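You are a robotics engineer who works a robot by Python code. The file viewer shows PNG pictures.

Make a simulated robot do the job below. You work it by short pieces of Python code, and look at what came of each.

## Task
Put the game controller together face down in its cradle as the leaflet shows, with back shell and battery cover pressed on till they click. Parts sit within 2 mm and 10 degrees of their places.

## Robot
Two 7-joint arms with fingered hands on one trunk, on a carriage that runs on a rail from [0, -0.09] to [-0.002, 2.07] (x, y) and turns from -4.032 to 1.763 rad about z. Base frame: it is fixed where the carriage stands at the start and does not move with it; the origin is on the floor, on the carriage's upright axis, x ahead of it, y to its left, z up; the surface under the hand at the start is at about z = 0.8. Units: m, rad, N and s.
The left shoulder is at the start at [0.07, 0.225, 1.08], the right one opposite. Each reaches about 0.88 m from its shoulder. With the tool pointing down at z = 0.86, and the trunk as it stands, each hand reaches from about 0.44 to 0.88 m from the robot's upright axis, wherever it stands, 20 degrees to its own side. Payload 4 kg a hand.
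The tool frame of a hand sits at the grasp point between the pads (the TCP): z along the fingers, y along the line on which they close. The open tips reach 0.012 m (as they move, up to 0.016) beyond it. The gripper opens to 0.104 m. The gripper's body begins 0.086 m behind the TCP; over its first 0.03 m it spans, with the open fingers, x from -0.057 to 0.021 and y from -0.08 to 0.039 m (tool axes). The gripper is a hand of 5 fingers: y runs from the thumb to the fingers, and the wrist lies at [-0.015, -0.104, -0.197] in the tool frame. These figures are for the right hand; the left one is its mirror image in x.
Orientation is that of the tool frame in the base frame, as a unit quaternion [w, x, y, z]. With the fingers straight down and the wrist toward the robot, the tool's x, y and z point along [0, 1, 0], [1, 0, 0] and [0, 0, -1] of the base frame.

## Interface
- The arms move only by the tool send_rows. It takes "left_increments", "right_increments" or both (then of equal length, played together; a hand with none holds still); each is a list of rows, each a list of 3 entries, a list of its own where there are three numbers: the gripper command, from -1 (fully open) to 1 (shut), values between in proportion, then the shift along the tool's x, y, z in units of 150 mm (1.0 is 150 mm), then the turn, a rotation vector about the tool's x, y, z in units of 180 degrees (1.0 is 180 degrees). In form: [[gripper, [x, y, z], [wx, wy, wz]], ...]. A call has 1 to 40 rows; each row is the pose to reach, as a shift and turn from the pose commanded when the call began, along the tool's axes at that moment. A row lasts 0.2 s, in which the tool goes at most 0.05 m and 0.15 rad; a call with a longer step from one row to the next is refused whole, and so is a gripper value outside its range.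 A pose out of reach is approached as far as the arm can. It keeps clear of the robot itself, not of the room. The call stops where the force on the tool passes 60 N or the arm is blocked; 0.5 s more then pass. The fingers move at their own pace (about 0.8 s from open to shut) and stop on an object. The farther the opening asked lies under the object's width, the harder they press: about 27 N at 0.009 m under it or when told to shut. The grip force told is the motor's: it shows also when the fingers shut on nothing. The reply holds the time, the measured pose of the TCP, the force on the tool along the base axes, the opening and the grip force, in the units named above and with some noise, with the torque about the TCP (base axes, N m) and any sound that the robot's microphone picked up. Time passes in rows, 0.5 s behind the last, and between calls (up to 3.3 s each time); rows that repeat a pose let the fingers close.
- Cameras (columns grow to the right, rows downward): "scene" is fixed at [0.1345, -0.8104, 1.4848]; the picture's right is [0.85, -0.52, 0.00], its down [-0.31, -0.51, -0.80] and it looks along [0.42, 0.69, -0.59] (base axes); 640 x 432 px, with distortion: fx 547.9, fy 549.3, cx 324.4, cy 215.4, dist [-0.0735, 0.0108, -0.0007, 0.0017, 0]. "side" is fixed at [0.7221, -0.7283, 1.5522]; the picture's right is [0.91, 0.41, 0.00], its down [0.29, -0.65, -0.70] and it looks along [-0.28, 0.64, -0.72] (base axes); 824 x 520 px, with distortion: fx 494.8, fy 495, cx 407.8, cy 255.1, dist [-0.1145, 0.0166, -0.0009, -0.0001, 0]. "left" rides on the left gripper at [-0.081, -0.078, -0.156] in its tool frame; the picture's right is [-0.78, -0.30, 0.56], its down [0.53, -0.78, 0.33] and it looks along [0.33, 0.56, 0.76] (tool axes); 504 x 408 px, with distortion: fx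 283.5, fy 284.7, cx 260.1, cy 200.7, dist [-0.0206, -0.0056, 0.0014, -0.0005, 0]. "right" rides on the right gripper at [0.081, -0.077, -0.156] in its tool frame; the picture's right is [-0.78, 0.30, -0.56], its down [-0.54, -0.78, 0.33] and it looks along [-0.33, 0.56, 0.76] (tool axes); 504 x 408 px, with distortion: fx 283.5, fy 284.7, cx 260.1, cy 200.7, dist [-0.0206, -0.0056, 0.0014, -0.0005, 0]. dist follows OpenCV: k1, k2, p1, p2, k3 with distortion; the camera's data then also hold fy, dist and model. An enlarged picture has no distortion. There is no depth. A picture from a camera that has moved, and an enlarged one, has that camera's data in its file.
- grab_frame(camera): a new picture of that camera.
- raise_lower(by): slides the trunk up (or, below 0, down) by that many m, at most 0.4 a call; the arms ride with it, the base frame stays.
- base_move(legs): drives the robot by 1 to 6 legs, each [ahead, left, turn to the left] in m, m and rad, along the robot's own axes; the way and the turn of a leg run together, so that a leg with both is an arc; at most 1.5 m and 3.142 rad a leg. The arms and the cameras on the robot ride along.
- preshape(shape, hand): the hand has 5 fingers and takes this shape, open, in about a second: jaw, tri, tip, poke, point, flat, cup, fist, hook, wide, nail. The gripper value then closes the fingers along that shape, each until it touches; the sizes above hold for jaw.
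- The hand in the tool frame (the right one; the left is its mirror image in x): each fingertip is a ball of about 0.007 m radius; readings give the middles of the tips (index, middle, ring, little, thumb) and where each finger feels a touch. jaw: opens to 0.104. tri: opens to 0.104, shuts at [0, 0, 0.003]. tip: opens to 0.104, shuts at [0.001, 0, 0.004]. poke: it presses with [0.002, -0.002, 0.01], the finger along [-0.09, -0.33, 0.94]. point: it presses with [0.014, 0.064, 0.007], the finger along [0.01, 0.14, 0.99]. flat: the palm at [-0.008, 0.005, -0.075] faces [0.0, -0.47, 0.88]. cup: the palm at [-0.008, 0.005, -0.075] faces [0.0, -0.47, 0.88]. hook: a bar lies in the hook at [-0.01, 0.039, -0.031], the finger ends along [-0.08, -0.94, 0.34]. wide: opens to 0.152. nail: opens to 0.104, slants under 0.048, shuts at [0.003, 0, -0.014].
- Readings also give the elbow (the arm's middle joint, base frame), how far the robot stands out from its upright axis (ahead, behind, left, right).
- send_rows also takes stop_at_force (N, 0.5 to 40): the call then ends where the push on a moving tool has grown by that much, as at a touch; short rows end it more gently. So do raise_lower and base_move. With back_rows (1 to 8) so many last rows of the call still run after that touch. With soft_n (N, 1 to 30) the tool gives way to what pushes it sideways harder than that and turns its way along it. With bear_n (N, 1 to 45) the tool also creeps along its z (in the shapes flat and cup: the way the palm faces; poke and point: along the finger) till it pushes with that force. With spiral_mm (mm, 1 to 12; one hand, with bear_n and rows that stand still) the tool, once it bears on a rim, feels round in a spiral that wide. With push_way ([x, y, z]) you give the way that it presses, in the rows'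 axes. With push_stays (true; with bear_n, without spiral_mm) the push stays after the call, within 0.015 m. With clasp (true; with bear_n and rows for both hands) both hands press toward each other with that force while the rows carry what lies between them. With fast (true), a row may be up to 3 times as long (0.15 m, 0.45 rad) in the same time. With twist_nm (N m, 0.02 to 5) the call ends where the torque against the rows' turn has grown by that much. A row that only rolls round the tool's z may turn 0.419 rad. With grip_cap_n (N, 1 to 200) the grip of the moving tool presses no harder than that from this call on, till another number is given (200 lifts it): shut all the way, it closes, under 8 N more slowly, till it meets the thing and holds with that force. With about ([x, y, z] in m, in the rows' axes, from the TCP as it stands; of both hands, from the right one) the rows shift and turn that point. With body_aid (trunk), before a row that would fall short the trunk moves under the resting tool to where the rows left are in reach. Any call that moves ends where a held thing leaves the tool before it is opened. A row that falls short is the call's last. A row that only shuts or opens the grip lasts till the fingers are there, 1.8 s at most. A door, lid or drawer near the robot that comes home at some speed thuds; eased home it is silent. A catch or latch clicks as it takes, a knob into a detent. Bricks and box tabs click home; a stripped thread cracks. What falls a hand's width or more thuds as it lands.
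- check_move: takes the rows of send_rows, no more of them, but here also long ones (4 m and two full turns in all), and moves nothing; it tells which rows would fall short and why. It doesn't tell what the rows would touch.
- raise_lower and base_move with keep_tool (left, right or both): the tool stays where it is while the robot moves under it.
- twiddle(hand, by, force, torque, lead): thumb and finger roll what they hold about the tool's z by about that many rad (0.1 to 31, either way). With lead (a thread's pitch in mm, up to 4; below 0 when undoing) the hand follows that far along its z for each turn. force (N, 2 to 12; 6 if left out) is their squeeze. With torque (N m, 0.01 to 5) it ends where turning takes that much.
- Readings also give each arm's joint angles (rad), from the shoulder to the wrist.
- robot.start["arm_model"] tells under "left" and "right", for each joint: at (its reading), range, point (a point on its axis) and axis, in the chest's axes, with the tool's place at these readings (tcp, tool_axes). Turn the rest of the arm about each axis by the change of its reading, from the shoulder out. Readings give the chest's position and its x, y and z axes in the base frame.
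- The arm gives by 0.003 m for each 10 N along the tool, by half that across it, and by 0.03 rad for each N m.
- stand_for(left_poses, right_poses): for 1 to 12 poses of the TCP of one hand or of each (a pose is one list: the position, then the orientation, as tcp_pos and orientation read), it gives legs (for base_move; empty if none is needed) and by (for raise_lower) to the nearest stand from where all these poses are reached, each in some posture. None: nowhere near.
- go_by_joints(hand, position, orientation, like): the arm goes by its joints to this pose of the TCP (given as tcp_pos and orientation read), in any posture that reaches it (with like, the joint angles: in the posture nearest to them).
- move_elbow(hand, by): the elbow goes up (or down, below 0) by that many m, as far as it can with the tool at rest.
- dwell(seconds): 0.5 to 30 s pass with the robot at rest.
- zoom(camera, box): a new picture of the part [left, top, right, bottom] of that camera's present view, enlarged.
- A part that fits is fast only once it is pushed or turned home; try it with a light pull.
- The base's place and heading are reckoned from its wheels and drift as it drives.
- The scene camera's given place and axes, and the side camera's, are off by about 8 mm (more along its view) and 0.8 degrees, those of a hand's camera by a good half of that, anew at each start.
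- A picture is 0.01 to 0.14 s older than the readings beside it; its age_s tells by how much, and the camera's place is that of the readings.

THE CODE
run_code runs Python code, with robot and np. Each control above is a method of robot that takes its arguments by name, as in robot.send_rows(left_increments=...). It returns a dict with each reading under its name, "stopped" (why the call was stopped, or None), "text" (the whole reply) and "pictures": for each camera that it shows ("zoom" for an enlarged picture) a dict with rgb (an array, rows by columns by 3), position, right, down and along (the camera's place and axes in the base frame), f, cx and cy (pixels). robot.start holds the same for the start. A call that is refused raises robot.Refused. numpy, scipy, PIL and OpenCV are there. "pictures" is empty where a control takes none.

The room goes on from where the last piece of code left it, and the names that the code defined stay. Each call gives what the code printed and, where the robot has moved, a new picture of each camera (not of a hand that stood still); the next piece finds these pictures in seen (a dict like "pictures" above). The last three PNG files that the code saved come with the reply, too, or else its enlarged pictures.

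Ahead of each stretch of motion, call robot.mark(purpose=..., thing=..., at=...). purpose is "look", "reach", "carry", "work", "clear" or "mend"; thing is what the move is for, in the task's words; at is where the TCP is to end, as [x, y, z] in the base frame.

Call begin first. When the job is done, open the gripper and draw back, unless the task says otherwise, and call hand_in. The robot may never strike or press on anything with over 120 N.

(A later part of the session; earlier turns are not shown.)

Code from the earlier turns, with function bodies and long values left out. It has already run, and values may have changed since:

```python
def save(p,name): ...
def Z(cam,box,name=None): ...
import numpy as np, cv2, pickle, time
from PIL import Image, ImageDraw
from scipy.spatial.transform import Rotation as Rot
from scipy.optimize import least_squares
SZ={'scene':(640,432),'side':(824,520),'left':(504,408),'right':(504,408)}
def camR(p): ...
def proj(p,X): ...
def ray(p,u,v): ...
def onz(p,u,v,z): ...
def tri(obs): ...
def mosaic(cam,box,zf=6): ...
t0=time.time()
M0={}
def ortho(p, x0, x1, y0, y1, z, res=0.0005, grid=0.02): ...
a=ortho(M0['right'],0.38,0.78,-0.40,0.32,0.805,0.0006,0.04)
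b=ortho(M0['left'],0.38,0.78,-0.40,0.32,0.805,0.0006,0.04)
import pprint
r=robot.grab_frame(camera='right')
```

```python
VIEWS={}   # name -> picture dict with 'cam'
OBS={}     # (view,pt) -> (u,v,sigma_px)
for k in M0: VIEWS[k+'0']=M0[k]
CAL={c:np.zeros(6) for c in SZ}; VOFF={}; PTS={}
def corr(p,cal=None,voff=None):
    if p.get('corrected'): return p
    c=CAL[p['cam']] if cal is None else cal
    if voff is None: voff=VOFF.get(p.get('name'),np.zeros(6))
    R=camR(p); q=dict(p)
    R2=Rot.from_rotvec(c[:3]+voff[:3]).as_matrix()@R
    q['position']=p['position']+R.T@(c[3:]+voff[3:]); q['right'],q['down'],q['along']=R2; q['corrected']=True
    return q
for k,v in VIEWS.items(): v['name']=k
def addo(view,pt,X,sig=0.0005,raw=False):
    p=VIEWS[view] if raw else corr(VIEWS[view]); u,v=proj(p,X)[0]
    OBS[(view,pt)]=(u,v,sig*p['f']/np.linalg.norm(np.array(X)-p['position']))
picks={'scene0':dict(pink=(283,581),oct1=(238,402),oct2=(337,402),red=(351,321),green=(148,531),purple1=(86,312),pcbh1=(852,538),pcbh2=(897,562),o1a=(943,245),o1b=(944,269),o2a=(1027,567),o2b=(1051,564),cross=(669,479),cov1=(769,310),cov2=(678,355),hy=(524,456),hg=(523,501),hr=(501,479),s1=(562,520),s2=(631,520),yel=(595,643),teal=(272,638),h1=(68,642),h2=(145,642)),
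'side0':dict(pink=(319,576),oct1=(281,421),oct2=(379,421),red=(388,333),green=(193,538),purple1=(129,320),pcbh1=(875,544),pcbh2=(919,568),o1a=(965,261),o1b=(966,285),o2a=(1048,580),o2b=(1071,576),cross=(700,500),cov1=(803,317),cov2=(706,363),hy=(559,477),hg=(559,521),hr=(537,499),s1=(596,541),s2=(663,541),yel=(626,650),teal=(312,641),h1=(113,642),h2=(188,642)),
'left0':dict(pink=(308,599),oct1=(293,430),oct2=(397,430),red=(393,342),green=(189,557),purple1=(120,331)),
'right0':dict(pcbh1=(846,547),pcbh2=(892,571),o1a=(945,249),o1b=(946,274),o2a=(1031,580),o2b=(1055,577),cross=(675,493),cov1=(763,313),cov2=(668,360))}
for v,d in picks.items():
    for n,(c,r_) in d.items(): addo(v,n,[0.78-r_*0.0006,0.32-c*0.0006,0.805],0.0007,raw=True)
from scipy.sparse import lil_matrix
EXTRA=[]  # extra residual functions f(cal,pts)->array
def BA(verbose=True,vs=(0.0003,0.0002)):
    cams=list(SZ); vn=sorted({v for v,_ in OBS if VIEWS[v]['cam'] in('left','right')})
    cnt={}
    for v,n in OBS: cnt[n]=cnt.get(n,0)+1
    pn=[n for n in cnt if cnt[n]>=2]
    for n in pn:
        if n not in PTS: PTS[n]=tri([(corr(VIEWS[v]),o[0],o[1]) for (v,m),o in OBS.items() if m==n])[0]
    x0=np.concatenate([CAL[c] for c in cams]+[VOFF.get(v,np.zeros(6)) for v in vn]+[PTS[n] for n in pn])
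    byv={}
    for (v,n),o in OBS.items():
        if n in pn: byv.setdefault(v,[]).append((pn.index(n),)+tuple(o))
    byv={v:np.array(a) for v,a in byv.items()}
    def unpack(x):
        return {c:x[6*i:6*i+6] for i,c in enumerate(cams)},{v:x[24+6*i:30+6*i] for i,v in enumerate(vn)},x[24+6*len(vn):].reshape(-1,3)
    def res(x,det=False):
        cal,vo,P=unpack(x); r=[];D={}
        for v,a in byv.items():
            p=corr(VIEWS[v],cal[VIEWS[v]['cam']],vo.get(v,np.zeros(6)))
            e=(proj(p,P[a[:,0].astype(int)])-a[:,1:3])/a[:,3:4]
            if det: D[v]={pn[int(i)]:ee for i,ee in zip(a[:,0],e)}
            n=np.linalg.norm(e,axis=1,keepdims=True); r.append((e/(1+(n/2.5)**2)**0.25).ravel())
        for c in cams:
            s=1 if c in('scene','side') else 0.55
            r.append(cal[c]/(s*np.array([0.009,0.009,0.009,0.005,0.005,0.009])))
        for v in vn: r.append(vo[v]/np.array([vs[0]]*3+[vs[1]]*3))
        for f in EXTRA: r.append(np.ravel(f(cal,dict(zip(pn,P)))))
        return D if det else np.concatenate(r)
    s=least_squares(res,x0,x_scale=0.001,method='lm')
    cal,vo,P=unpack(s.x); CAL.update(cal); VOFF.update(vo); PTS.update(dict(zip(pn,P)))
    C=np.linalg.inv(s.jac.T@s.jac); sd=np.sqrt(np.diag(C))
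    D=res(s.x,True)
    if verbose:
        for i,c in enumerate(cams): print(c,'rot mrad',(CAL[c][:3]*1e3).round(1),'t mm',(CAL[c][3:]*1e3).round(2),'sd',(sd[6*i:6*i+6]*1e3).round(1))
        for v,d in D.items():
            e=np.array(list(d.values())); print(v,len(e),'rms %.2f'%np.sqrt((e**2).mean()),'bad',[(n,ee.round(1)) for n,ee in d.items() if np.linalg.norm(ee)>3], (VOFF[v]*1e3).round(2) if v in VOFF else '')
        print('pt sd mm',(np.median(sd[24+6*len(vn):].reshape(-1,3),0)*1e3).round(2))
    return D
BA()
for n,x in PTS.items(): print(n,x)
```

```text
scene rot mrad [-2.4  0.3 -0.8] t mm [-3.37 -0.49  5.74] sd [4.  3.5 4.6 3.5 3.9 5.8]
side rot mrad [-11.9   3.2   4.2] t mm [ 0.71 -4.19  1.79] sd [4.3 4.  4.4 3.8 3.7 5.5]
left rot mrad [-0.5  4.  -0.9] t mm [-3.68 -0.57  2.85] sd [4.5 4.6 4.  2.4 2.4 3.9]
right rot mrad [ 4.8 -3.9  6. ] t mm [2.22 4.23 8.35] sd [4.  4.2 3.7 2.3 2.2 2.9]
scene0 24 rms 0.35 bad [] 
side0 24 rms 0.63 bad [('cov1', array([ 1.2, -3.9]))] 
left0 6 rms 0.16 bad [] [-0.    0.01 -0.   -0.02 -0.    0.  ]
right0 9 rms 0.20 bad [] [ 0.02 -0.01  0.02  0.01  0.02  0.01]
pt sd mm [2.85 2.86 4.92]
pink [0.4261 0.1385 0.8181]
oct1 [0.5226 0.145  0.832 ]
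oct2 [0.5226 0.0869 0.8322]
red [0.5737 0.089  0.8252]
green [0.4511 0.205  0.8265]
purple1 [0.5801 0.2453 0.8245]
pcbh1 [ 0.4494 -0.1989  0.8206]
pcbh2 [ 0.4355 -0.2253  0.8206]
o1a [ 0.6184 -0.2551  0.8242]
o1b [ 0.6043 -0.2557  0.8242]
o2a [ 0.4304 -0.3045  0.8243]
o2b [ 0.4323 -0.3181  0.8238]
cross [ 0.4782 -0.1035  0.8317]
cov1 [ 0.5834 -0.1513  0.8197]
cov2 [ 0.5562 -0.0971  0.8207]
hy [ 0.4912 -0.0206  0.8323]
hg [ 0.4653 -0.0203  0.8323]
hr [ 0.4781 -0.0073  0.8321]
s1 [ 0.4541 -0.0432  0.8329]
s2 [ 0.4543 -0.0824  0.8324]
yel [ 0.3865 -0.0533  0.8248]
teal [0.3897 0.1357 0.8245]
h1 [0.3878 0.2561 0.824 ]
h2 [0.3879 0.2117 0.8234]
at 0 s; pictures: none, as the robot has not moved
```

```python
AM=robot.start['arm_model']
def rotm(a,t):
    K=np.array([[0,-a[2],a[1]],[a[2],0,-a[0]],[-a[1],a[0],0]]); return np.eye(3)+np.sin(t)*K+(1-np.cos(t))*K@K
AMA={h:dict(at=np.array(AM[h]['at']),ax=np.array(AM[h]['axis'])/np.linalg.norm(AM[h]['axis'],axis=1)[:,None],pt=np.array(AM[h]['point']),rg=np.array(AM[h]['range']),tcp=np.array(AM[h]['tcp']),Rt=np.array(AM[h]['tool_axes']).T) for h in AM}
def fk(h,q,chest=(0,0,1.08),full=False):
    m=AMA[h]; R=np.eye(3); t=np.array(chest,float); P=[];A=[]
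    for i in range(7):
        P.append(R@m['pt'][i]+t); A.append(R@m['ax'][i])
        Ri=rotm(m['ax'][i],q[i]-m['at'][i]); t=t+R@(m['pt'][i]-Ri@m['pt'][i]); R=R@Ri
    if full: return R@m['tcp']+t,R@m['Rt'],np.array(P),np.array(A)
    return R@m['tcp']+t,R@m['Rt']
R0=np.array([[0,1,0],[1,0,0],[0,0,-1.]])
def Rdown(yaw_deg): return Rot.from_euler('z',yaw_deg,degrees=True).as_matrix()@R0
def ik(h,pos,R,q0,chest=(0,0,1.08),iters=150):
    m=AMA[h]; q=np.array(q0,float); lo,hi=m['rg'][:,0],m['rg'][:,1]; mid=(lo+hi)/2; half=(hi-lo)/2
    for it in range(iters):
        p,Rc,P,A=fk(h,q,chest,True)
        e=np.r_[pos-p,0.3*Rot.from_matrix(R@Rc.T).as_rotvec()]
        J=np.vstack([np.cross(A,p-P).T,0.3*A.T])
        Jp=J.T@np.linalg.inv(J@J.T+1e-4*np.eye(6))
        g=-((q-mid)/half)**7*0.3 if it<iters-15 else np.zeros(7)
        dq=Jp@e+(np.eye(7)-Jp@J)@g
        dq*=min(1,0.3/np.abs(dq).max()) if np.abs(dq).max()>0 else 1
        q=np.clip(q+dq,lo,hi)
    p,Rc,P,A=fk(h,q,chest,True)
    err=np.linalg.norm(np.r_[pos-p,0.3*Rot.from_matrix(R@Rc.T).as_rotvec()])
    return q,err,np.min(np.minimum(q-lo,hi-q)),P[3]
for h in ['left','right']:
    print(h,fk(h,robot.start[h+'_joint angles']))
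for cz in [1.08,1.2,1.3]:
    print('chest',cz)
    for h,pts in [('left',[(0.478,-0.02),(0.574,0.089),(0.385,0.285),(0.345,-0.05),(0.478,-0.1)]),('right',[(0.478,-0.02),(0.345,-0.05),(0.35,-0.125),(0.6,-0.3),(0.43,-0.31)])]:
        for xy in pts:
            s=''
            for yw in [-135,-90,-60,-30,0,30,60,90,135]:
                q,err,mg,el=ik(h,np.array([*xy,0.82]),Rdown(yw),AMA[h]['at'],(0,0,cz),60)
                s+=' %d:%s'%(yw,'%.2f'%mg if err<0.002 else ' -- ')
            print(h,xy,s)
```

```text
left (array([0.5498, 0.166 , 1.05  ]), array([[ 0.0012,  1.    , -0.0005],
       [ 1.    , -0.0012, -0.0001],
       [-0.0001, -0.0005, -1.    ]]))
right (array([ 0.4703, -0.2856,  1.1523]), array([[-0.0014,  1.    ,  0.0007],
       [ 1.    ,  0.0014,  0.0004],
       [ 0.0004,  0.0007, -1.    ]]))
chest 1.08
left (0.478, -0.02)  -135:0.53 -90:0.75 -60:0.56 -30:0.46 0:0.46 30:0.38 60:0.31 90:0.04 135: -- 
left (0.574, 0.089)  -135:0.36 -90:0.67 -60:0.80 -30:0.67 0:0.55 30:0.41 60:0.33 90:0.27 135: -- 
left (0.385, 0.285)  -135:0.38 -90:0.45 -60:0.27 -30:0.09 0: --  30: --  60:0.05 90:0.03 135: -- 
left (0.345, -0.05)  -135:0.63 -90:0.34 -60:0.20 -30:0.16 0:0.25 30:0.25 60: --  90: --  135: -- 
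left (0.478, -0.1)  -135:0.50 -90:0.66 -60:0.69 -30:0.61 0:0.47 30:0.27 60:0.13 90:0.03 135: -- 
right (0.478, -0.02)  -135: --  -90: --  -60: --  -30: --  0: --  30: --  60: --  90: --  135: -- 
right (0.345, -0.05)  -135: --  -90: --  -60: --  -30: --  0: --  30: --  60:0.03 90:0.04 135: -- 
right (0.35, -0.125)  -135: --  -90: --  -60: --  -30: --  0: --  30: --  60:0.02 90:0.20 135:0.04
right (0.6, -0.3)  -135: --  -90: --  -60:0.01 -30:0.12 0:0.20 30:0.17 60: --  90: --  135: -- 
right (0.43, -0.31)  -135: --  -90:0.11 -60:0.20 -30:0.10 0:0.13 30:0.26 60:0.45 90:0.29 135:0.12
chest 1.2
left (0.478, -0.02)  -135:0.59 -90:0.83 -60:0.69 -30:0.60 0:0.42 30:0.26 60:0.22 90:0.00 135: -- 
left (0.574, 0.089)  -135:0.43 -90:0.78 -60:0.97 -30:0.81 0:0.66 30:0.37 60:0.26 90:0.21 135: -- 
left (0.385, 0.285)  -135:0.49 -90:0.59 -60:0.42 -30:0.26 0:0.15 30:0.14 60:0.13 90:0.07 135: -- 
left (0.345, -0.05)  -135:0.70 -90:0.48 -60:0.35 -30:0.32 0:0.17 30:0.14 60: --  90: --  135: -- 
left (0.478, -0.1)  -135:0.45 -90:0.64 -60:0.67 -30:0.62 0:0.41 30:0.26 60:0.15 90:0.04 135: -- 
right (0.478, -0.02)  -135: --  -90: --  -60: --  -30: --  0: --  30: --  60: --  90: --  135: -- 
right (0.345, -0.05)  -135: --  -90: --  -60: --  -30: --  0: --  30: --  60: --  90: --  135: -- 
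right (0.35, -0.125)  -135: --  -90: --  -60: --  -30: --  0: --  30: --  60: --  90: --  135: -- 
right (0.6, -0.3)  -135: --  -90: --  -60: --  -30: --  0: --  30: --  60: --  90: --  135: -- 
right (0.43, -0.31)  -135: --  -90: --  -60: --  -30: --  0:0.07 30:0.14 60:0.03 90: --  135: -- 
chest 1.3
left (0.478, -0.02)  -135:0.57 -90:0.77 -60:0.83 -30:0.79 0:0.61 30:0.29 60:0.08 90: --  135: -- 
left (0.574, 0.089)  -135:0.32 -90:0.78 -60:0.91 -30:0.91 0:0.84 30:0.53 60:0.27 90:0.13 135: -- 
left (0.385, 0.285)  -135:0.57 -90:0.81 -60:0.65 -30:0.50 0:0.40 30:0.39 60:0.24 90:0.01 135: -- 
left (0.345, -0.05)  -135:0.69 -90:0.70 -60:0.58 -30:0.55 0:0.40 30:0.24 60:0.08 90: --  135: -- 
left (0.478, -0.1)  -135:0.34 -90:0.58 -60:0.63 -30:0.58 0:0.46 30:0.29 60:0.12 90: --  135: -- 
right (0.478, -0.02)  -135: --  -90: --  -60: --  -30: --  0: --  30: --  60: --  90: --  135: -- 
right (0.345, -0.05)  -135: --  -90: --  -60: --  -30: --  0: --  30: --  60: --  90: --  135: -- 
right (0.35, -0.125)  -135: --  -90: --  -60: --  -30: --  0: --  30: --  60: --  90: --  135: -- 
right (0.6, -0.3)  -135: --  -90: --  -60: --  -30: --  0: --  30: --  60: --  90: --  135: -- 
right (0.43, -0.31)  -135: --  -90: --  -60: --  -30: --  0: --  30: --  60: --  90: --  135: --
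at 0 s; pictures: none, as the robot has not moved
```

```python
rng=np.random.default_rng(0)
for h,pos,yw in [('right',(0.478,-0.06,0.84),45),('right',(0.4707,-0.2855,1.152),0),('right',(0.55,-0.166,1.05),0),('left',(0.478,-0.02,0.84),-45)]:
    sols=[]
    for k in range(25):
        rg=AMA[h]['rg']; q,err,mg,el=ik(h,np.array(pos),Rdown(yw),rng.uniform(rg[:,0],rg[:,1]),(0,0,1.08),80)
        if err<0.002 and not any(np.abs(q-s[0]).max()<0.3 for s in sols): sols.append((q,mg,el))
    print(h,pos,yw)
    for s in sols: print('   ',s[0].round(2),round(s[1],2),s[2].round(3))
def Rq(q): return Rot.from_quat([q[1],q[2],q[3],q[0]]).as_matrix()
def qR(R):
    x,y,z,w=Rot.from_matrix(R).as_quat(); return [w,x,y,z]
def rows_to(p0,Ra,poses,g):
    return [[float(g if np.isscalar(g) else g[i]),[float(v) for v in Ra.T@(np.array(p)-p0)/0.15],[float(v) for v in Rot.from_matrix(Ra.T@R).as_rotvec()/np.pi]] for i,(p,R) in enumerate(poses)]
p0=np.array([0.47,-0.285,1.152])
for tgt,yw in [((0.39,-0.055,0.9),60),((0.39,-0.055,0.82),60),((0.478,-0.02,0.84),45),((0.478,-0.02,0.84),0)]:
    r=robot.check_move(right_increments=rows_to(p0,R0,[(tgt,Rdown(yw))],0)); print(tgt,yw,r['text'])
```

```text
right (0.478, -0.06, 0.84) 45
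    [-1.06  2.55  0.82  2.13  1.06 -0.52  1.06] 0.01 [ 0.331 -0.401  1.21 ]
    [ 1.56  0.78 -1.7   2.12 -2.06  0.93 -2.42] 0.39 [ 0.325 -0.45   1.074]
    [-1.06  2.56  0.82  2.12 -2.09  0.51 -2.07] 0.01 [ 0.331 -0.4    1.212]
    [ 0.93  0.66 -0.97  2.12  0.95 -1.37  0.43] 0.39 [ 0.3   -0.422  0.924]
    [ 1.51  0.78 -1.64  2.12  1.07 -0.97  0.7 ] 0.39 [ 0.324 -0.451  1.063]
right (0.4707, -0.2855, 1.152) 0
    [-0.31  2.11  0.92  1.94  1.82 -1.36  0.78] 0.45 [ 0.14  -0.508  1.256]
    [ 2.31  1.11 -1.57  1.94  1.64 -1.63  0.82] 0.37 [ 0.194 -0.521  1.193]
    [-0.29  2.12  0.88  1.94 -1.31  1.34 -2.37] 0.44 [ 0.137 -0.506  1.26 ]
right (0.55, -0.166, 1.05) 0
    [ 2.08  0.81 -1.69  1.91 -1.73  1.4  -2.02] 0.6 [ 0.289 -0.457  1.2  ]
    [ 1.94  0.81 -1.51  1.91  1.35 -1.5   1.11] 0.51 [ 0.301 -0.457  1.172]
    [-0.72  2.42  1.02  1.91 -1.56  1.13 -2.  ] 0.15 [ 0.254 -0.437  1.273]
    [-0.73  2.42  1.03  1.91  1.58 -1.14  1.15] 0.15 [ 0.255 -0.438  1.271]
left (0.478, -0.02, 0.84) -45
    [ 0.48 -0.14 -0.43  2.03 -2.86  1.88  3.  ] 0.0 [0.24 0.17 0.79]
    [ 1.64  0.52 -1.79  2.03 -2.11  0.93 -2.2 ] 0.48 [0.374 0.377 1.098]
    [ 1.11  0.48 -1.2   2.03  0.88 -1.34  0.62] 0.48 [0.351 0.366 0.948]
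    [ 1.48  0.54 -1.6   2.03  1.   -1.07  0.84] 0.48 [0.371 0.382 1.051]
(0.39, -0.055, 0.9) 60 every row is in reach
right fingertips at the last pose, as now bent (base frame): [[0.414, -0.002, 0.897], [0.429, -0.01, 0.896], [0.444, -0.018, 0.9], [0.456, -0.028, 0.919], [0.361, -0.107, 0.898]]
(0.39, -0.055, 0.82) 60 every row is in reach
right fingertips at the last pose, as now bent (base frame): [[0.414, -0.002, 0.817], [0.429, -0.01, 0.816], [0.444, -0.018, 0.82], [0.456, -0.028, 0.839], [0.361, -0.107, 0.818]]
(0.478, -0.02, 0.84) 45 right hand would fall short: row 1 (row 1: joint 1, 2 at its end (1 is at the shoulder); short by 0.02 m and 0.035 rad; another posture of the arm reaches the last pose; with body_aid the robot looks for a place from which the rows are in reach)
right fingertips at the last pose, as now bent (base frame): [[0.515, 0.025, 0.837], [0.527, 0.013, 0.836], [0.54, 0.001, 0.84], [0.549, -0.011, 0.859], [0.436, -0.062, 0.838]]
(0.478, -0.02, 0.84) 0 right hand would fall short: row 1 (row 1: joint 1, 2 at its end (1 is at the shoulder); short by 0.082 m and 0.0 rad; another posture of the arm reaches the last pose; with body_aid the robot looks for a place from which the rows are in reach)
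right fingertips at the last pose, as now bent (base frame): [[0.536, -0.014, 0.837], [0.537, -0.031, 0.836], [0.537, -0.048, 0.84], [0.535, -0.063, 0.859], [0.419, -0.021, 0.838]]
at 0 s; pictures: scene, side
```

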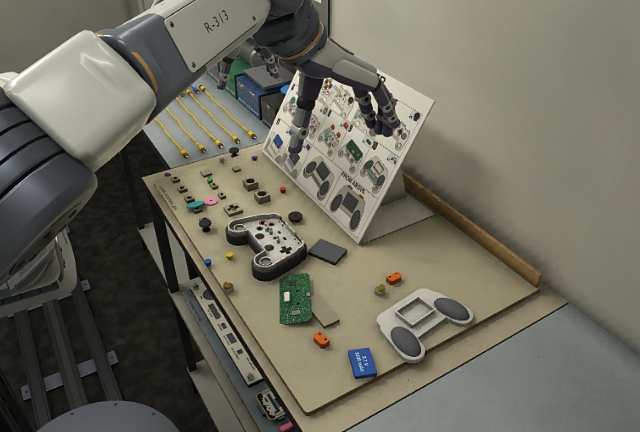

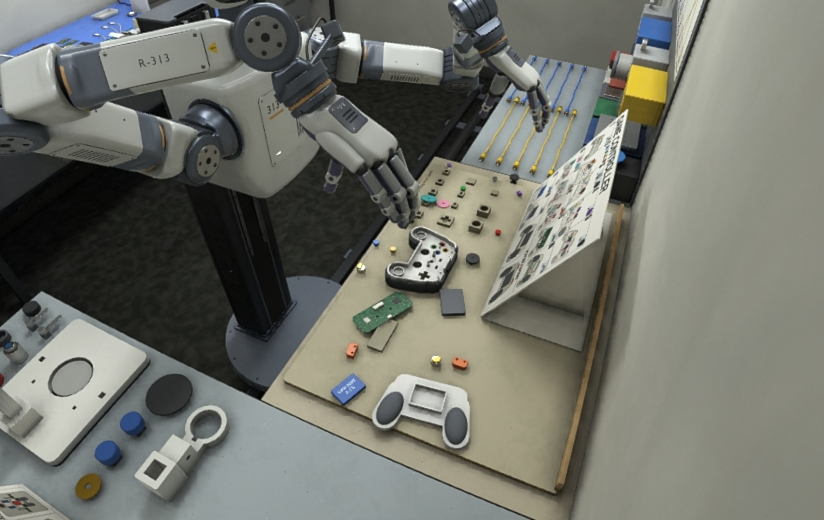

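```python
def orthoc(p,c,hx,hy=None,res=0.0002,grid=0.01,z=None):
    hy=hy or hx
    return ortho(corr(p),c[0]-hx,c[0]+hx,c[1]-hy,c[1]+hy,c[2] if z is None else z,res,grid)
def sv(im,name): Image.fromarray(im).save(name)
sv(orthoc(VIEWS['scene0'],[0.47,-0.062,0.8322],0.07,0.1,0.00016),'a.png')
sv(orthoc(VIEWS['side0'],[0.47,-0.062,0.8322],0.07,0.1,0.00016),'b.png')
def crop(p,X,half=0.02,size=400):
    p=corr(p); u,v=proj(p,X)[0]; d=np.linalg.norm(np.array(X)-p['position'])
    # virtual camera that looks at X, upright
    a=(np.array(X)-p['position'])/d; r=np.cross(a,[0,0,1.]); r/=np.linalg.norm(r); dn=np.cross(a,r)
    q=dict(position=p['position'],right=r,down=dn,along=a,f=size/2/half*d,cx=size/2,cy=size/2,corrected=True)
    vv,uu=np.mgrid[0:size,0:size]
    D=(uu.ravel()[:,None]-q['cx'])/q['f']*r+(vv.ravel()[:,None]-q['cy'])/q['f']*dn+a
    uv=proj(p,p['position']+D).reshape(size,size,2).astype(np.float32)
    q['rgb']=cv2.remap(p['rgb'],uv[...,0],uv[...,1],cv2.INTER_CUBIC); return q
P0=dict(red=[0.5737,0.089,0.82],yel=[0.3865,-0.0533,0.82],blue=[0.346,-0.052,0.82],green=[0.451,0.205,0.82],home=[0.512,0.271,0.82],purple1=[0.58,0.2453,0.82],purple2=[0.385,0.283,0.814],dpad=[0.55,-0.012,0.82])
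ims=[[crop(VIEWS[v],X,0.02,320)['rgb'] for X in list(P0.values())[k:k+4]] for k in (0,4) for v in ('scene0','side0')]
sv(np.vstack([np.hstack(r) for r in ims]),'c.png')
```

```text
at 0 s; pictures: a.png, b.png, c.png
```

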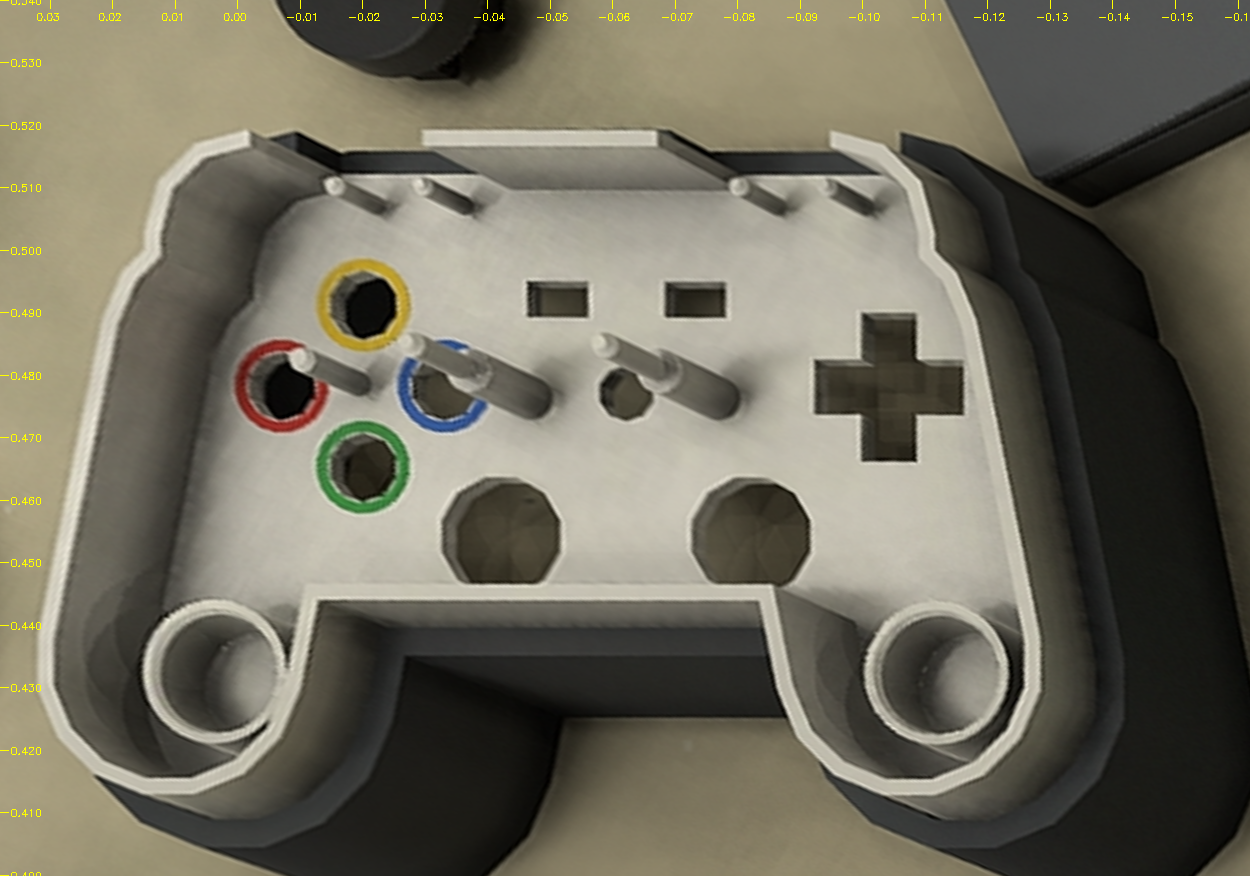

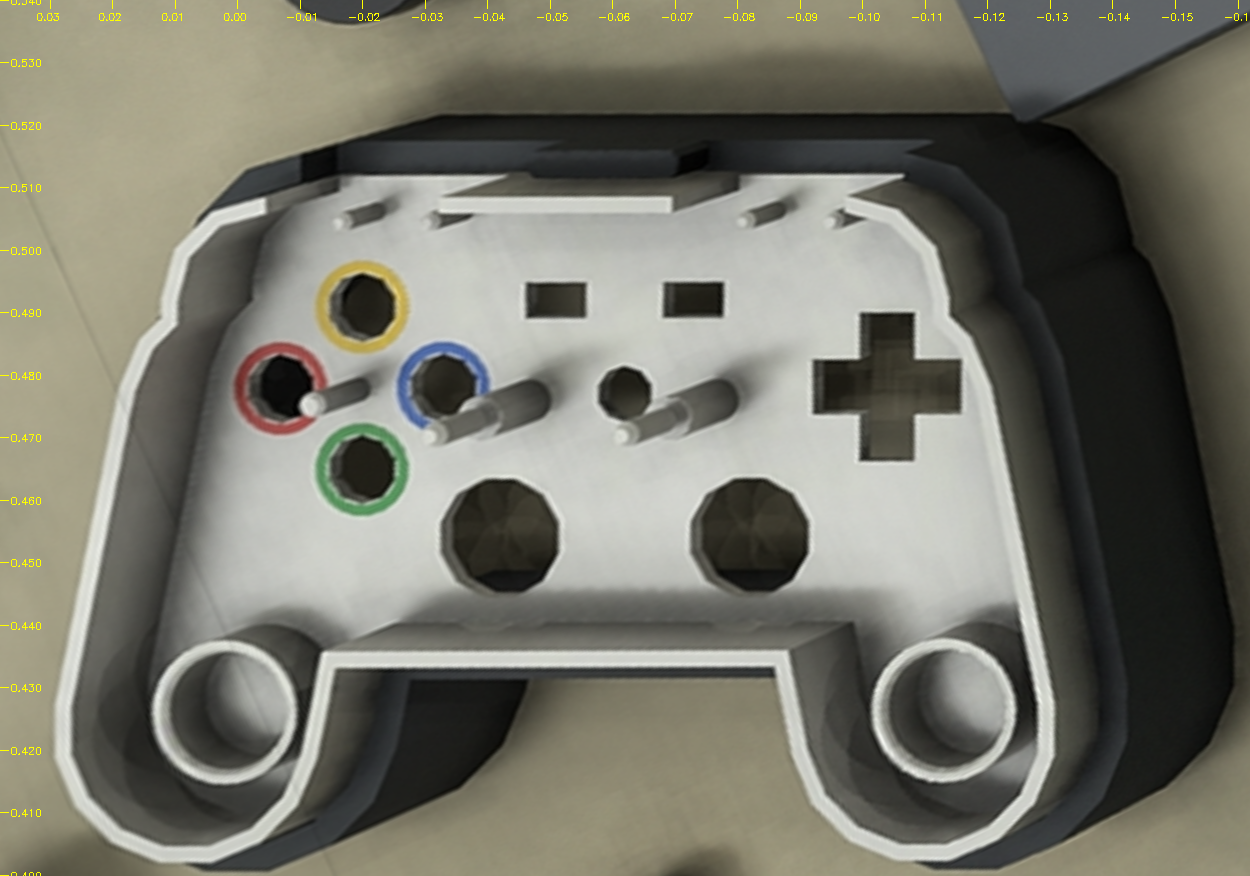

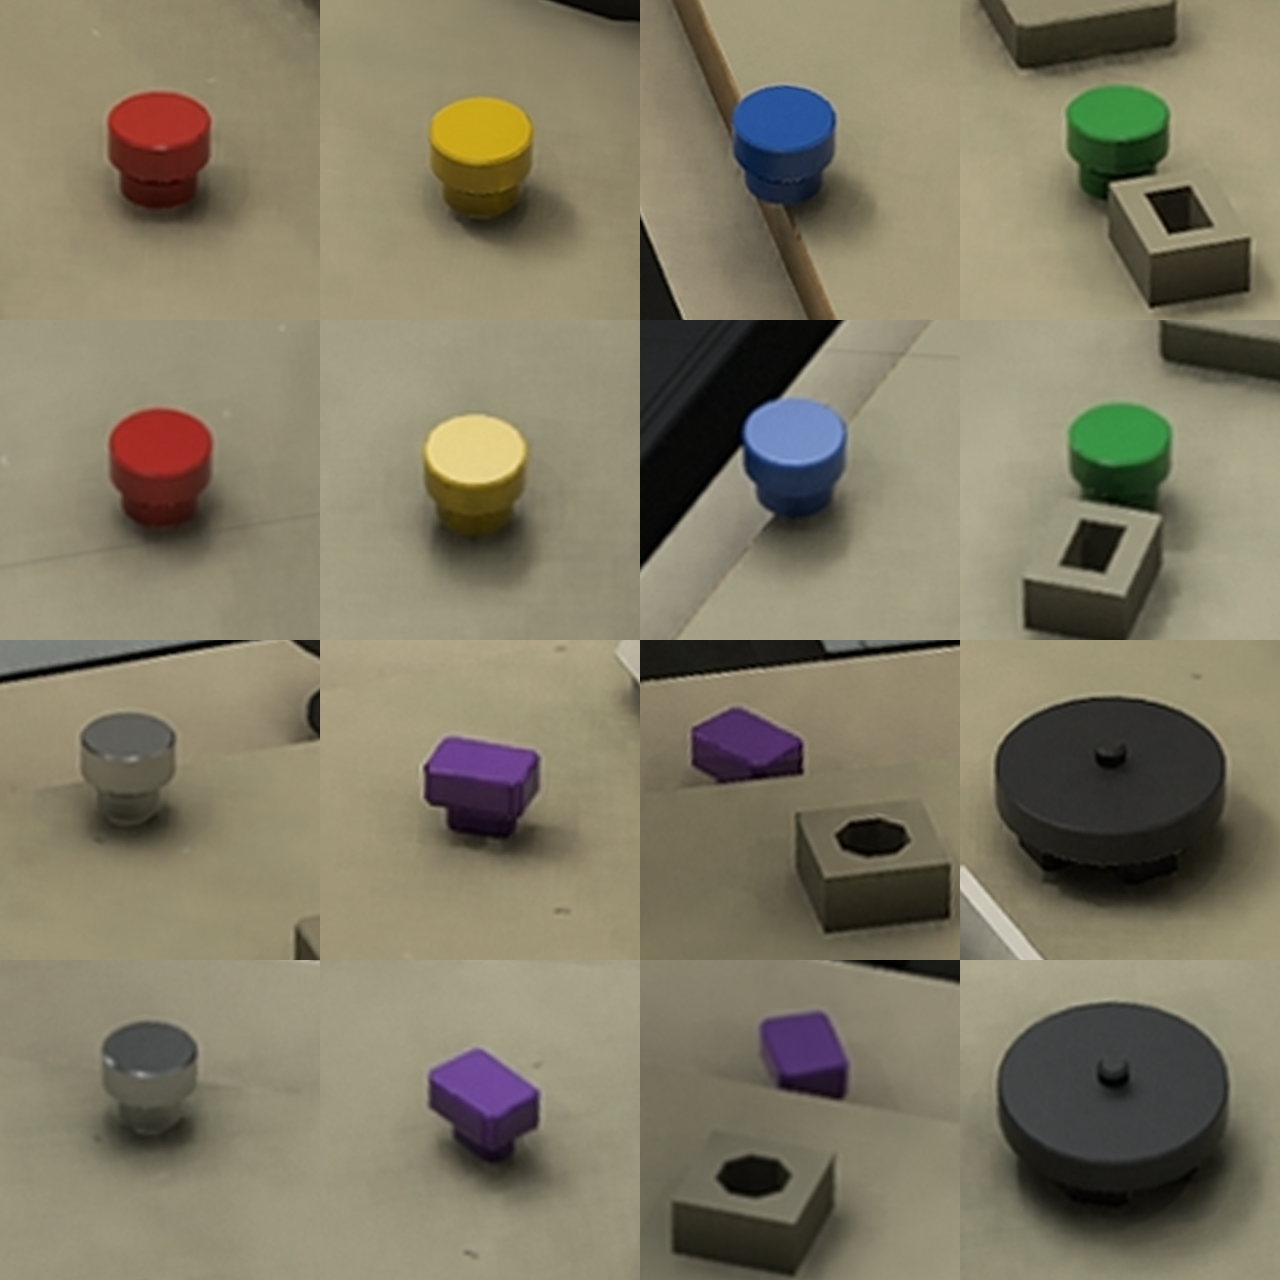

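```python
from scipy.interpolate import PchipInterpolator
from scipy.spatial.transform import Slerp
CMD={'left':[np.array([0.5502,0.1662,1.05]),R0.copy()],'right':[np.array([0.4703,-0.2857,1.152]),R0.copy()]}
GR={'left':-1.0,'right':-1.0}
LOG=[]; LAST={}
def g_of(op): return float(np.clip(1-op/0.052,-1,1))
def yaw_of(R): return float(np.degrees(np.arctan2(R[1,1],R[0,1])))
def report(h,r):
    LAST['r']=r; LOG.append((h,[c.copy() for c in CMD[h]],{k:v for k,v in r.items() if k not in('pictures','text')}))
    p=np.array(r[h+'_tcp_pos']); R=Rq(r[h+'_orientation'])
    print('t=%.1f'%r['time_s'],h,'cmd',CMD[h][0],'yaw %.1f'%yaw_of(CMD[h][1]),'meas-cmd mm',((p-CMD[h][0])*1e3).round(1),'rot mrad',(Rot.from_matrix(R@CMD[h][1].T).as_rotvec()*1e3).round(1),'F',r[h+'_ft_force'],'open',r[h+'_opening'],'grip',r[h+'_gripper_force'],'stopped',r['stopped'])
    extra=[l for l in r['text'].split('\n') if not any(l.startswith(s) for s in ['time_s','left_','right_','trunk travel','robot x','stands out','chest '])]
    for k in r:
        if k.startswith(h) and not any(k.endswith(s) for s in ['tcp_pos','orientation','ft_force','ft_torque','opening','gripper_force','shape','fingertips','joint angles','elbow']): print('   ',k,r[k])
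    if extra: print('   ',' | '.join(extra))
def path(h,wps,v=0.16,w=0.6,n=None):
    p0,Ra=CMD[h]; P=[p0]+[np.array(p,float) for p,_ in wps]; Rs=[Ra]
    for _,R in wps: Rs.append(Rs[-1] if R is None else (Rdown(R) if np.isscalar(R) else R))
    T=[0]
    for i in range(1,len(P)):
        T.append(T[-1]+max(np.linalg.norm(P[i]-P[i-1])/v,Rot.from_matrix(Rs[i]@Rs[i-1].T).magnitude()/w,0.02))
    T=np.array(T); f=PchipInterpolator(T,np.array(P)); sl=Slerp(T,Rot.from_matrix(Rs))
    N=n or max(2,int(np.ceil(T[-1]/0.2*1.15))+1)
    while True:
        u=np.arange(1,N+1)/N; s=np.clip(0.4*u+0.6*(3*u**2-2*u**3),0,1)*T[-1]
        out=[(f(t),sl(min(t,T[-1])).as_matrix()) for t in s]
        pp=[(p0,Ra)]+out
        if max(np.linalg.norm(b[0]-a[0]) for a,b in zip(pp,pp[1:]))<0.049 and max(Rot.from_matrix(b[1]@a[1].T).magnitude() for a,b in zip(pp,pp[1:]))<0.148: break
        N+=1
    out[-1]=(P[-1],Rs[-1]); return out
def play(h,poses,g=None,**kw):
    if g is None: g=GR[h]
    rows=rows_to(*CMD[h],poses,g)
    r=robot.send_rows(**{h+'_increments':rows},**kw)
    GR[h]=rows[-1][0]
    if r['stopped'] or 'bear_n' in kw or 'soft_n' in kw: CMD[h]=[np.array(r[h+'_tcp_pos']),poses[-1][1].copy()]
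    else: CMD[h]=[np.array(poses[-1][0]),poses[-1][1].copy()]
    report(h,r); return r
def go(h,wps,op=None,v=0.16,w=0.6,n=None,hold=0,check=False,gfrom=0.0,**kw):
    poses=path(h,wps,v,w,n); N=len(poses); poses+= [poses[-1]]*hold
    g=GR[h]
    if op is not None:
        u=np.clip((np.arange(1,len(poses)+1)/N-gfrom)/max(1e-3,(0.85-gfrom)),0,1); g=list(GR[h]+(g_of(op)-GR[h])*u)
    if check:
        c=robot.check_move(**{h+'_increments':rows_to(*CMD[h],poses,g)})
        if 'every row is in reach' not in c['text']: print('NOT MOVED:',c['text']); return None
    return play(h,poses,g,**kw)
def addview(name,p,cam):
    p['cam']=cam; p['name']=name; VIEWS[name]=p; return p
robot.mark(purpose='reach',thing='yellow button',at=[0.3865,-0.0533,0.826])
r=robot.preshape(shape='tip',hand='left'); report('left',r); print(r['left_fingertips'])
r=go('left',[((0.47,0.06,0.97),-30)],op=0.03,check=True); print(r['text'])
addview('left1',mosaic('left',[0,0,504,408],4),'left')
p=VIEWS['left1']; print(p['position'],p['rgb'].shape)
sv(cv2.resize(p['rgb'],None,fx=0.6,fy=0.6,interpolation=cv2.INTER_AREA),'a.png')
```

```text
t=0.9 left cmd [0.5502 0.1662 1.05  ] yaw 0.0 meas-cmd mm [0.6 0.  0.2] rot mrad [0. 0. 0.] F [0.5, 0.1, 0.1] open 0.1035 grip 0.0 stopped None
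[[-0.0007, 0.058, 0.0031], [0.0088, -0.0024, -0.0429], [0.0243, -0.0071, -0.0498], [0.0365, -0.0091, -0.056], [0.0001, -0.0596, 0.0028]]
t=2.9 left cmd [0.47 0.06 0.97] yaw -30.0 meas-cmd mm [-2.   0.6 -0.1] rot mrad [ 3.7 -2.5 -1.7] F [0.0, 1.5, -0.1] open 0.029 grip 0.1 stopped None
    left joints allow a turn about the tool's z of [3.665, -2.793]
    left joints allow a turn about the tool's z of: [3.665, -2.793]
time_s: 2.9
left_tcp_pos: [0.468, 0.0606, 0.9699]
left_orientation: [-0.001, 0.866, 0.499, 0.002]
left_ft_force: [0.0, 1.5, -0.1]
left_ft_torque: [0.01, -0.05, -0.02]
left_opening: 0.029
left_gripper_force: 0.1
left_shape: tip
left_fingertips: [[-0.0008, 0.0163, 0.0031], [0.0091, -0.004, -0.0481], [0.0244, -0.0073, -0.0551], [0.0361, -0.0076, -0.0621], [-0.0006, -0.0178, 0.0023]]
left_joint angles: [1.295, 0.599, -0.953, 2.173, 1.105, -1.672, 0.827]
left_elbow: [0.3528, 0.4042, 1.0101]
right_tcp_pos: [0.4707, -0.2856, 1.1521]
right_orientation: [0.0, 0.707, 0.707, 0.0]
right_ft_force: [0.0, 0.3, 0.3]
right_ft_torque: [0.0, 0.01, 0.0]
right_opening: 0.1038
right_gripper_force: 0.1
right_shape: jaw
right_fingertips: [[0.0061, 0.0583, 0.0033], [-0.0101, 0.0582, 0.0037], [-0.0282, 0.0586, -0.0001], [-0.043, 0.057, -0.0195], [0.0, -0.0595, 0.0025]]
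right_joint angles: [-0.061, 2.279, 0.545, 1.936, 1.991, -1.143, 0.698]
right_elbow: [0.0994, -0.4781, 1.3078]
left joints allow a turn about the tool's z of: [3.665, -2.793]
trunk travel left (down, up): [-0.575, 0.365]
robot x, y, heading: [-0.0008, 0.0034, -0.001]
stands out: [0.546, 0.228, 2.29, 0.558]
chest position: [-0.0007, 0.0002, 1.0797]
chest axes: [[1.0, 0.0, 0.0001], [0.0, 1.0, 0.0], [-0.0001, 0.0, 1.0]]
[0.3612 0.029  1.1249] (1642, 2036, 3)
at 3 s; pictures: scene, left, side, a.png
```

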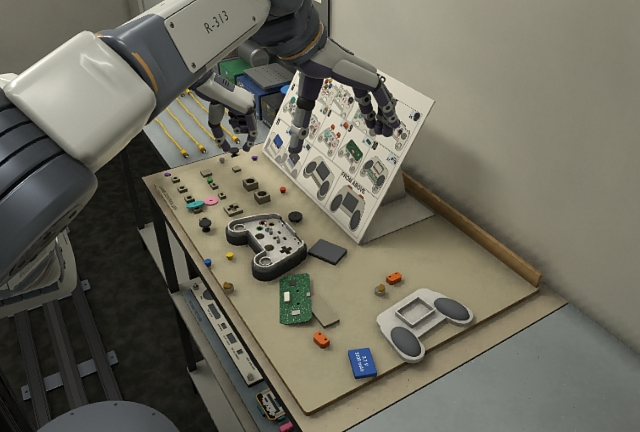

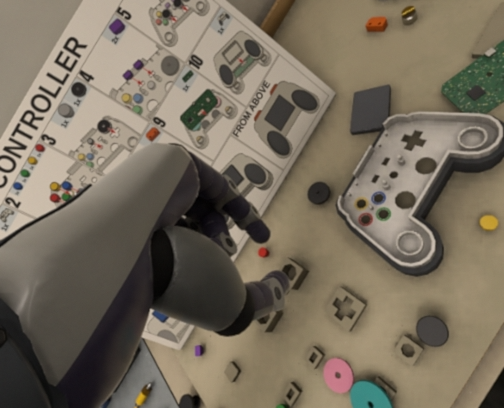

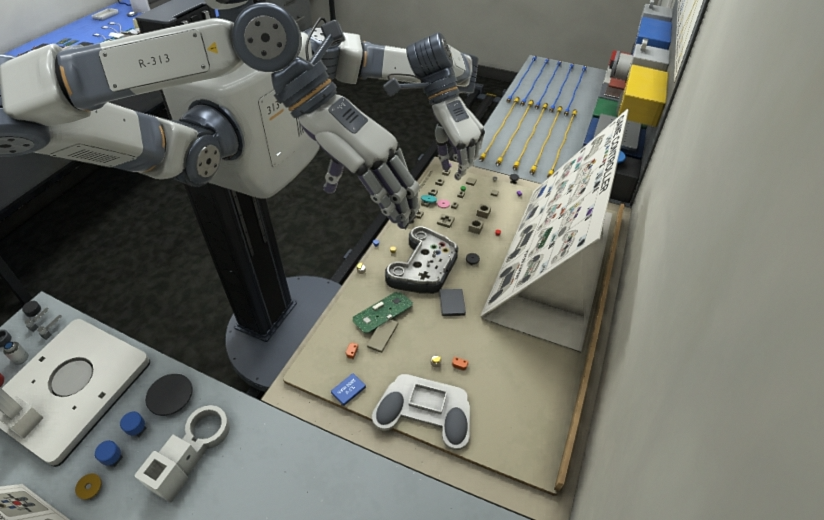

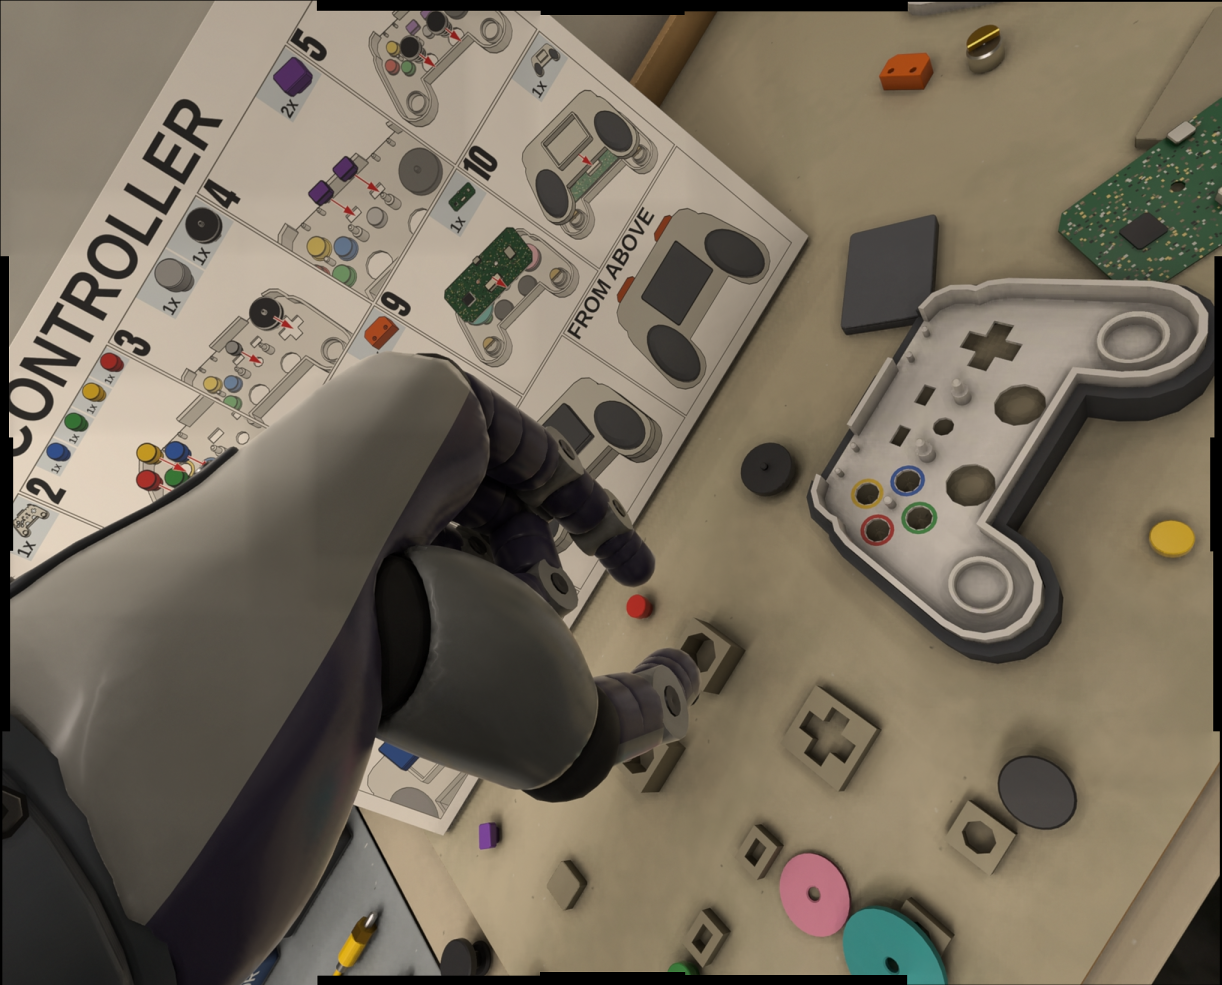

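```python
from scipy import ndimage as ndi
from scipy.optimize import minimize
def circ(r,n=None,c=(0,0)):
    n=n or max(24,int(2*np.pi*r/0.0005)); a=np.arange(n)*2*np.pi/n; N=np.stack([np.cos(a),np.sin(a)],1); return np.hstack([N*r+c,N])
def poly(V,step=0.0005,skip=0.0004):
    V=np.array(V,float); o=[]
    for a,b in zip(V,np.roll(V,-1,0)):
        L=np.linalg.norm(b-a); d=(b-a)/L
        for t in np.linspace(skip,L-skip,max(2,int(L/step))): o.append([*(a+d*t),d[1],-d[0]])
    return np.array(o)
def rect(a,b,c=(0,0),skip=0.0004): return poly(np.array([[a,b],[-a,b],[-a,-b],[a,-b]])/2+c,skip=skip)
def crossS(L,w):
    L/=2;w/=2; return poly([[L,w],[w,w],[w,L],[-w,L],[-w,w],[-L,w],[-L,-w],[-w,-w],[-w,-L],[w,-L],[w,-w],[L,-w]])
def xf(S,dx,dy,th=0,s=1):
    c,sn=np.cos(th),np.sin(th); R=np.array([[c,-sn],[sn,c]]); return np.hstack([S[:,:2]@R.T*s+[dx,dy],S[:,2:]@R.T])
def fit(p,X,S,th=0,rng=0.002,rot=0,scale=False,res=0.0001,sig=1.5,mask=None,Rp=None,cap=None):
    # fits outline S lying in the plane through X (horizontal, or with axes Rp); returns centre, angle, scale, score, overlay
    p=corr(p); X=np.array(X,float); Rp=np.eye(3) if Rp is None else Rp
    half=np.abs(np.linalg.norm(S[:,:2],axis=1)).max()+rng+0.002
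    res=max(res,half/350); n=int(half/res); a=np.arange(n,-n-1,-1)*res
    A,B=np.meshgrid(a,a,indexing='ij'); uv=proj(p,X+A.ravel()[:,None]*Rp[:,0]+B.ravel()[:,None]*Rp[:,1]).reshape(A.shape+(2,)).astype(np.float32)
    im=cv2.remap(p['rgb'],uv[...,0],uv[...,1],cv2.INTER_CUBIC)
    f=np.sqrt(im.astype(np.float32)+4)*16
    gx=np.stack([-ndi.gaussian_filter(f[...,k],sig,order=(1,0)) for k in range(3)],-1); gy=np.stack([-ndi.gaussian_filter(f[...,k],sig,order=(0,1)) for k in range(3)],-1)
    def sc(T):
        co=np.array([n-T[...,0]/res,n-T[...,1]/res]).reshape(2,-1)
        G=np.stack([ndi.map_coordinates(gx[...,k],co,order=1)*T[...,2].ravel()+ndi.map_coordinates(gy[...,k],co,order=1)*T[...,3].ravel() for k in range(3)],-1)
        m=np.sqrt(np.linalg.norm(G,axis=1)*0.0001/res+0.1).reshape(T.shape[:-1]); return m
    st=max(0.0002,res*1.5); ds=np.arange(-rng,rng+1e-9,st); best=(-1,)
    rr=np.linalg.norm(S[:,:2],axis=1).max(); ths=th+np.arange(-rot,rot+1e-9,st*1.5/rr) if rot else [th]
    Ss=S[::max(1,len(S)//80)]
    for t in ths:
        T=xf(Ss,0,0,t)[None,None]+np.stack(np.broadcast_arrays(ds[:,None],ds[None,:],0,0),-1)[:,:,None,:]
        m=sc(T).mean(-1); i,j=np.unravel_index(m.argmax(),m.shape)
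        if m[i,j]>best[0]: best=(m[i,j],ds[i],ds[j],t)
    def un(x): return x[0]*1e-3,x[1]*1e-3,best[3]+(x[2]*1e-3/rr if rot else 0),1+(x[3]*1e-3/rr if scale else 0)
    x0=np.array([best[1]*1e3,best[2]*1e3,0,0])
    o=minimize(lambda x:-sc(xf(S,*un(x))).mean()+1e-6*(x[2]**2+x[3]**2),x0,method='Nelder-Mead',options=dict(initial_simplex=np.vstack([x0,x0+0.15*np.eye(4)]),xatol=0.01,fatol=1e-4))
    dx,dy,t,s=un(o.x); T=xf(S,dx,dy,t,s); m=sc(T)
    ov=im.copy()
    for q in T[::2]: cv2.circle(ov,(int(round(n-q[1]/res)),int(round(n-q[0]/res))),1,(255,0,255),-1)
    return dict(X=X+dx*Rp[:,0]+dy*Rp[:,1],th=t,s=s,score=m.mean(),frac=float((m>0.9).mean()),ov=ov,d=np.array([dx,dy]))
def tile(ims,labels=None,size=200,cols=7):
    o=[]
    for i,im in enumerate(ims):
        im=cv2.resize(im,(size,size),interpolation=cv2.INTER_AREA)
        if labels: cv2.putText(im,labels[i],(2,12),0,0.4,(255,255,0),1)
        o.append(im)
    cols=min(cols,len(o))
    while len(o)%cols: o.append(np.zeros((size,size,3),np.uint8))
    return np.vstack([np.hstack(o[i:i+cols]) for i in range(0,len(o),cols)])
zf=0.8322
LM=dict(hy=([0.4912,-0.0202,zf],circ(0.0074)),hg=([0.4652,-0.0202,zf],circ(0.0074)),hr=([0.4782,-0.0072,zf],circ(0.0074)),hb=([0.4782,-0.0332,zf],circ(0.0074)),
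 s1=([0.4542,-0.0422,zf],circ(0.0093)),s2=([0.4542,-0.0822,zf],circ(0.0093)),hh=([0.4772,-0.0622,zf],circ(0.0042)),
 sl1=([0.4922,-0.0512,zf],rect(0.0057,0.0098)),sl2=([0.4922,-0.0732,zf],rect(0.0057,0.0098)),cross=([0.4782,-0.1042,zf],crossS(0.0238,0.0088)),
 m1=([0.4295,-0.0048,zf+0.0065],np.vstack([circ(0.0115),circ(0.0095)])),m2=([0.4295,-0.1197,zf+0.0065],np.vstack([circ(0.0115),circ(0.0095)])),
 oct1=(PTS['oct1'],rect(0.027,0.027)),oct2=(PTS['oct2'],rect(0.027,0.027)),xh=([0.4535,0.082,0.8235],np.vstack([crossS(0.0238,0.0088)])),
 r1=([0.4535,0.142,0.8235],rect(0.0057,0.0098)),r2=([0.4535,0.187,0.8235],rect(0.0057,0.0098)),
 h1=(PTS['h1'],circ(0.0042)),h2=(PTS['h2'],circ(0.0053)),h3=([0.3879,0.1667,0.8235],circ(0.0053)),h5=([0.3879,0.0767,0.8235],circ(0.0053)),
 pink=(PTS['pink'],np.vstack([circ(0.015),circ(0.0026)])),pcbh1=(PTS['pcbh1'],circ(0.0024)),pcbh2=(PTS['pcbh2'],circ(0.0024)),
 o1a=(PTS['o1a'],circ(0.002)),o1b=(PTS['o1b'],circ(0.002)),o2a=(PTS['o2a'],circ(0.002)),o2b=(PTS['o2b'],circ(0.002)))
def inview(p,X,m=15):
    q=corr(p); u,v=proj(q,X)[0]; H,W=p['rgb'].shape[:2]
    return (np.array(X)-q['position'])@q['along']>0 and m<u<W-m and m<v<H-m and p['rgb'][int(v),int(u)].sum()>0
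def fitall(view,names=None,rng=0.0015,scale=False,show=None):
    out={}
    for n in (names or LM):
        X=PTS.get(n,np.array(LM[n][0]))
        if inview(VIEWS[view],X): out[n]=fit(VIEWS[view],X,LM[n][1],rng=rng,scale=scale)
    if show: sv(tile([o['ov'] for o in out.values()],['%s %.2f %.2f s%.2f'%(n,o['score'],o['frac'],o['s']) for n,o in out.items()]),show)
    return out
FS={}
FS['scene0']=fitall('scene0',scale=True,show='a.png'); FS['side0']=fitall('side0',scale=True,show='b.png'); FS['left1']=fitall('left1',rng=0.005,scale=True,show='c.png')
for n,o in FS['left1'].items(): print(n,(o['d']*1e3).round(1))
```

```text
hy [1.8 1. ]
hg [1.8 0.7]
hr [2.1 0.5]
hb [1.9 0.6]
s1 [1.9 1.8]
s2 [1.9 1. ]
hh [2.  0.7]
sl1 [1.9 0.7]
sl2 [2.  0.7]
cross [ 2.3 -0.1]
m1 [ 1.8 -0. ]
m2 [1.9 1.3]
oct1 [ 2.2 -3.6]
oct2 [2.4 1.6]
xh [1.2 0.7]
r1 [1.1 0.2]
r2 [ 1.1 -0.1]
h5 [2.3 0.9]
pink [1.8 0.7]
pcbh1 [ 2.2 -0. ]
o1a [ 2.4 -0.3]
o1b [ 2.5 -0. ]
at 3 s; pictures: a.png, b.png, c.png
```

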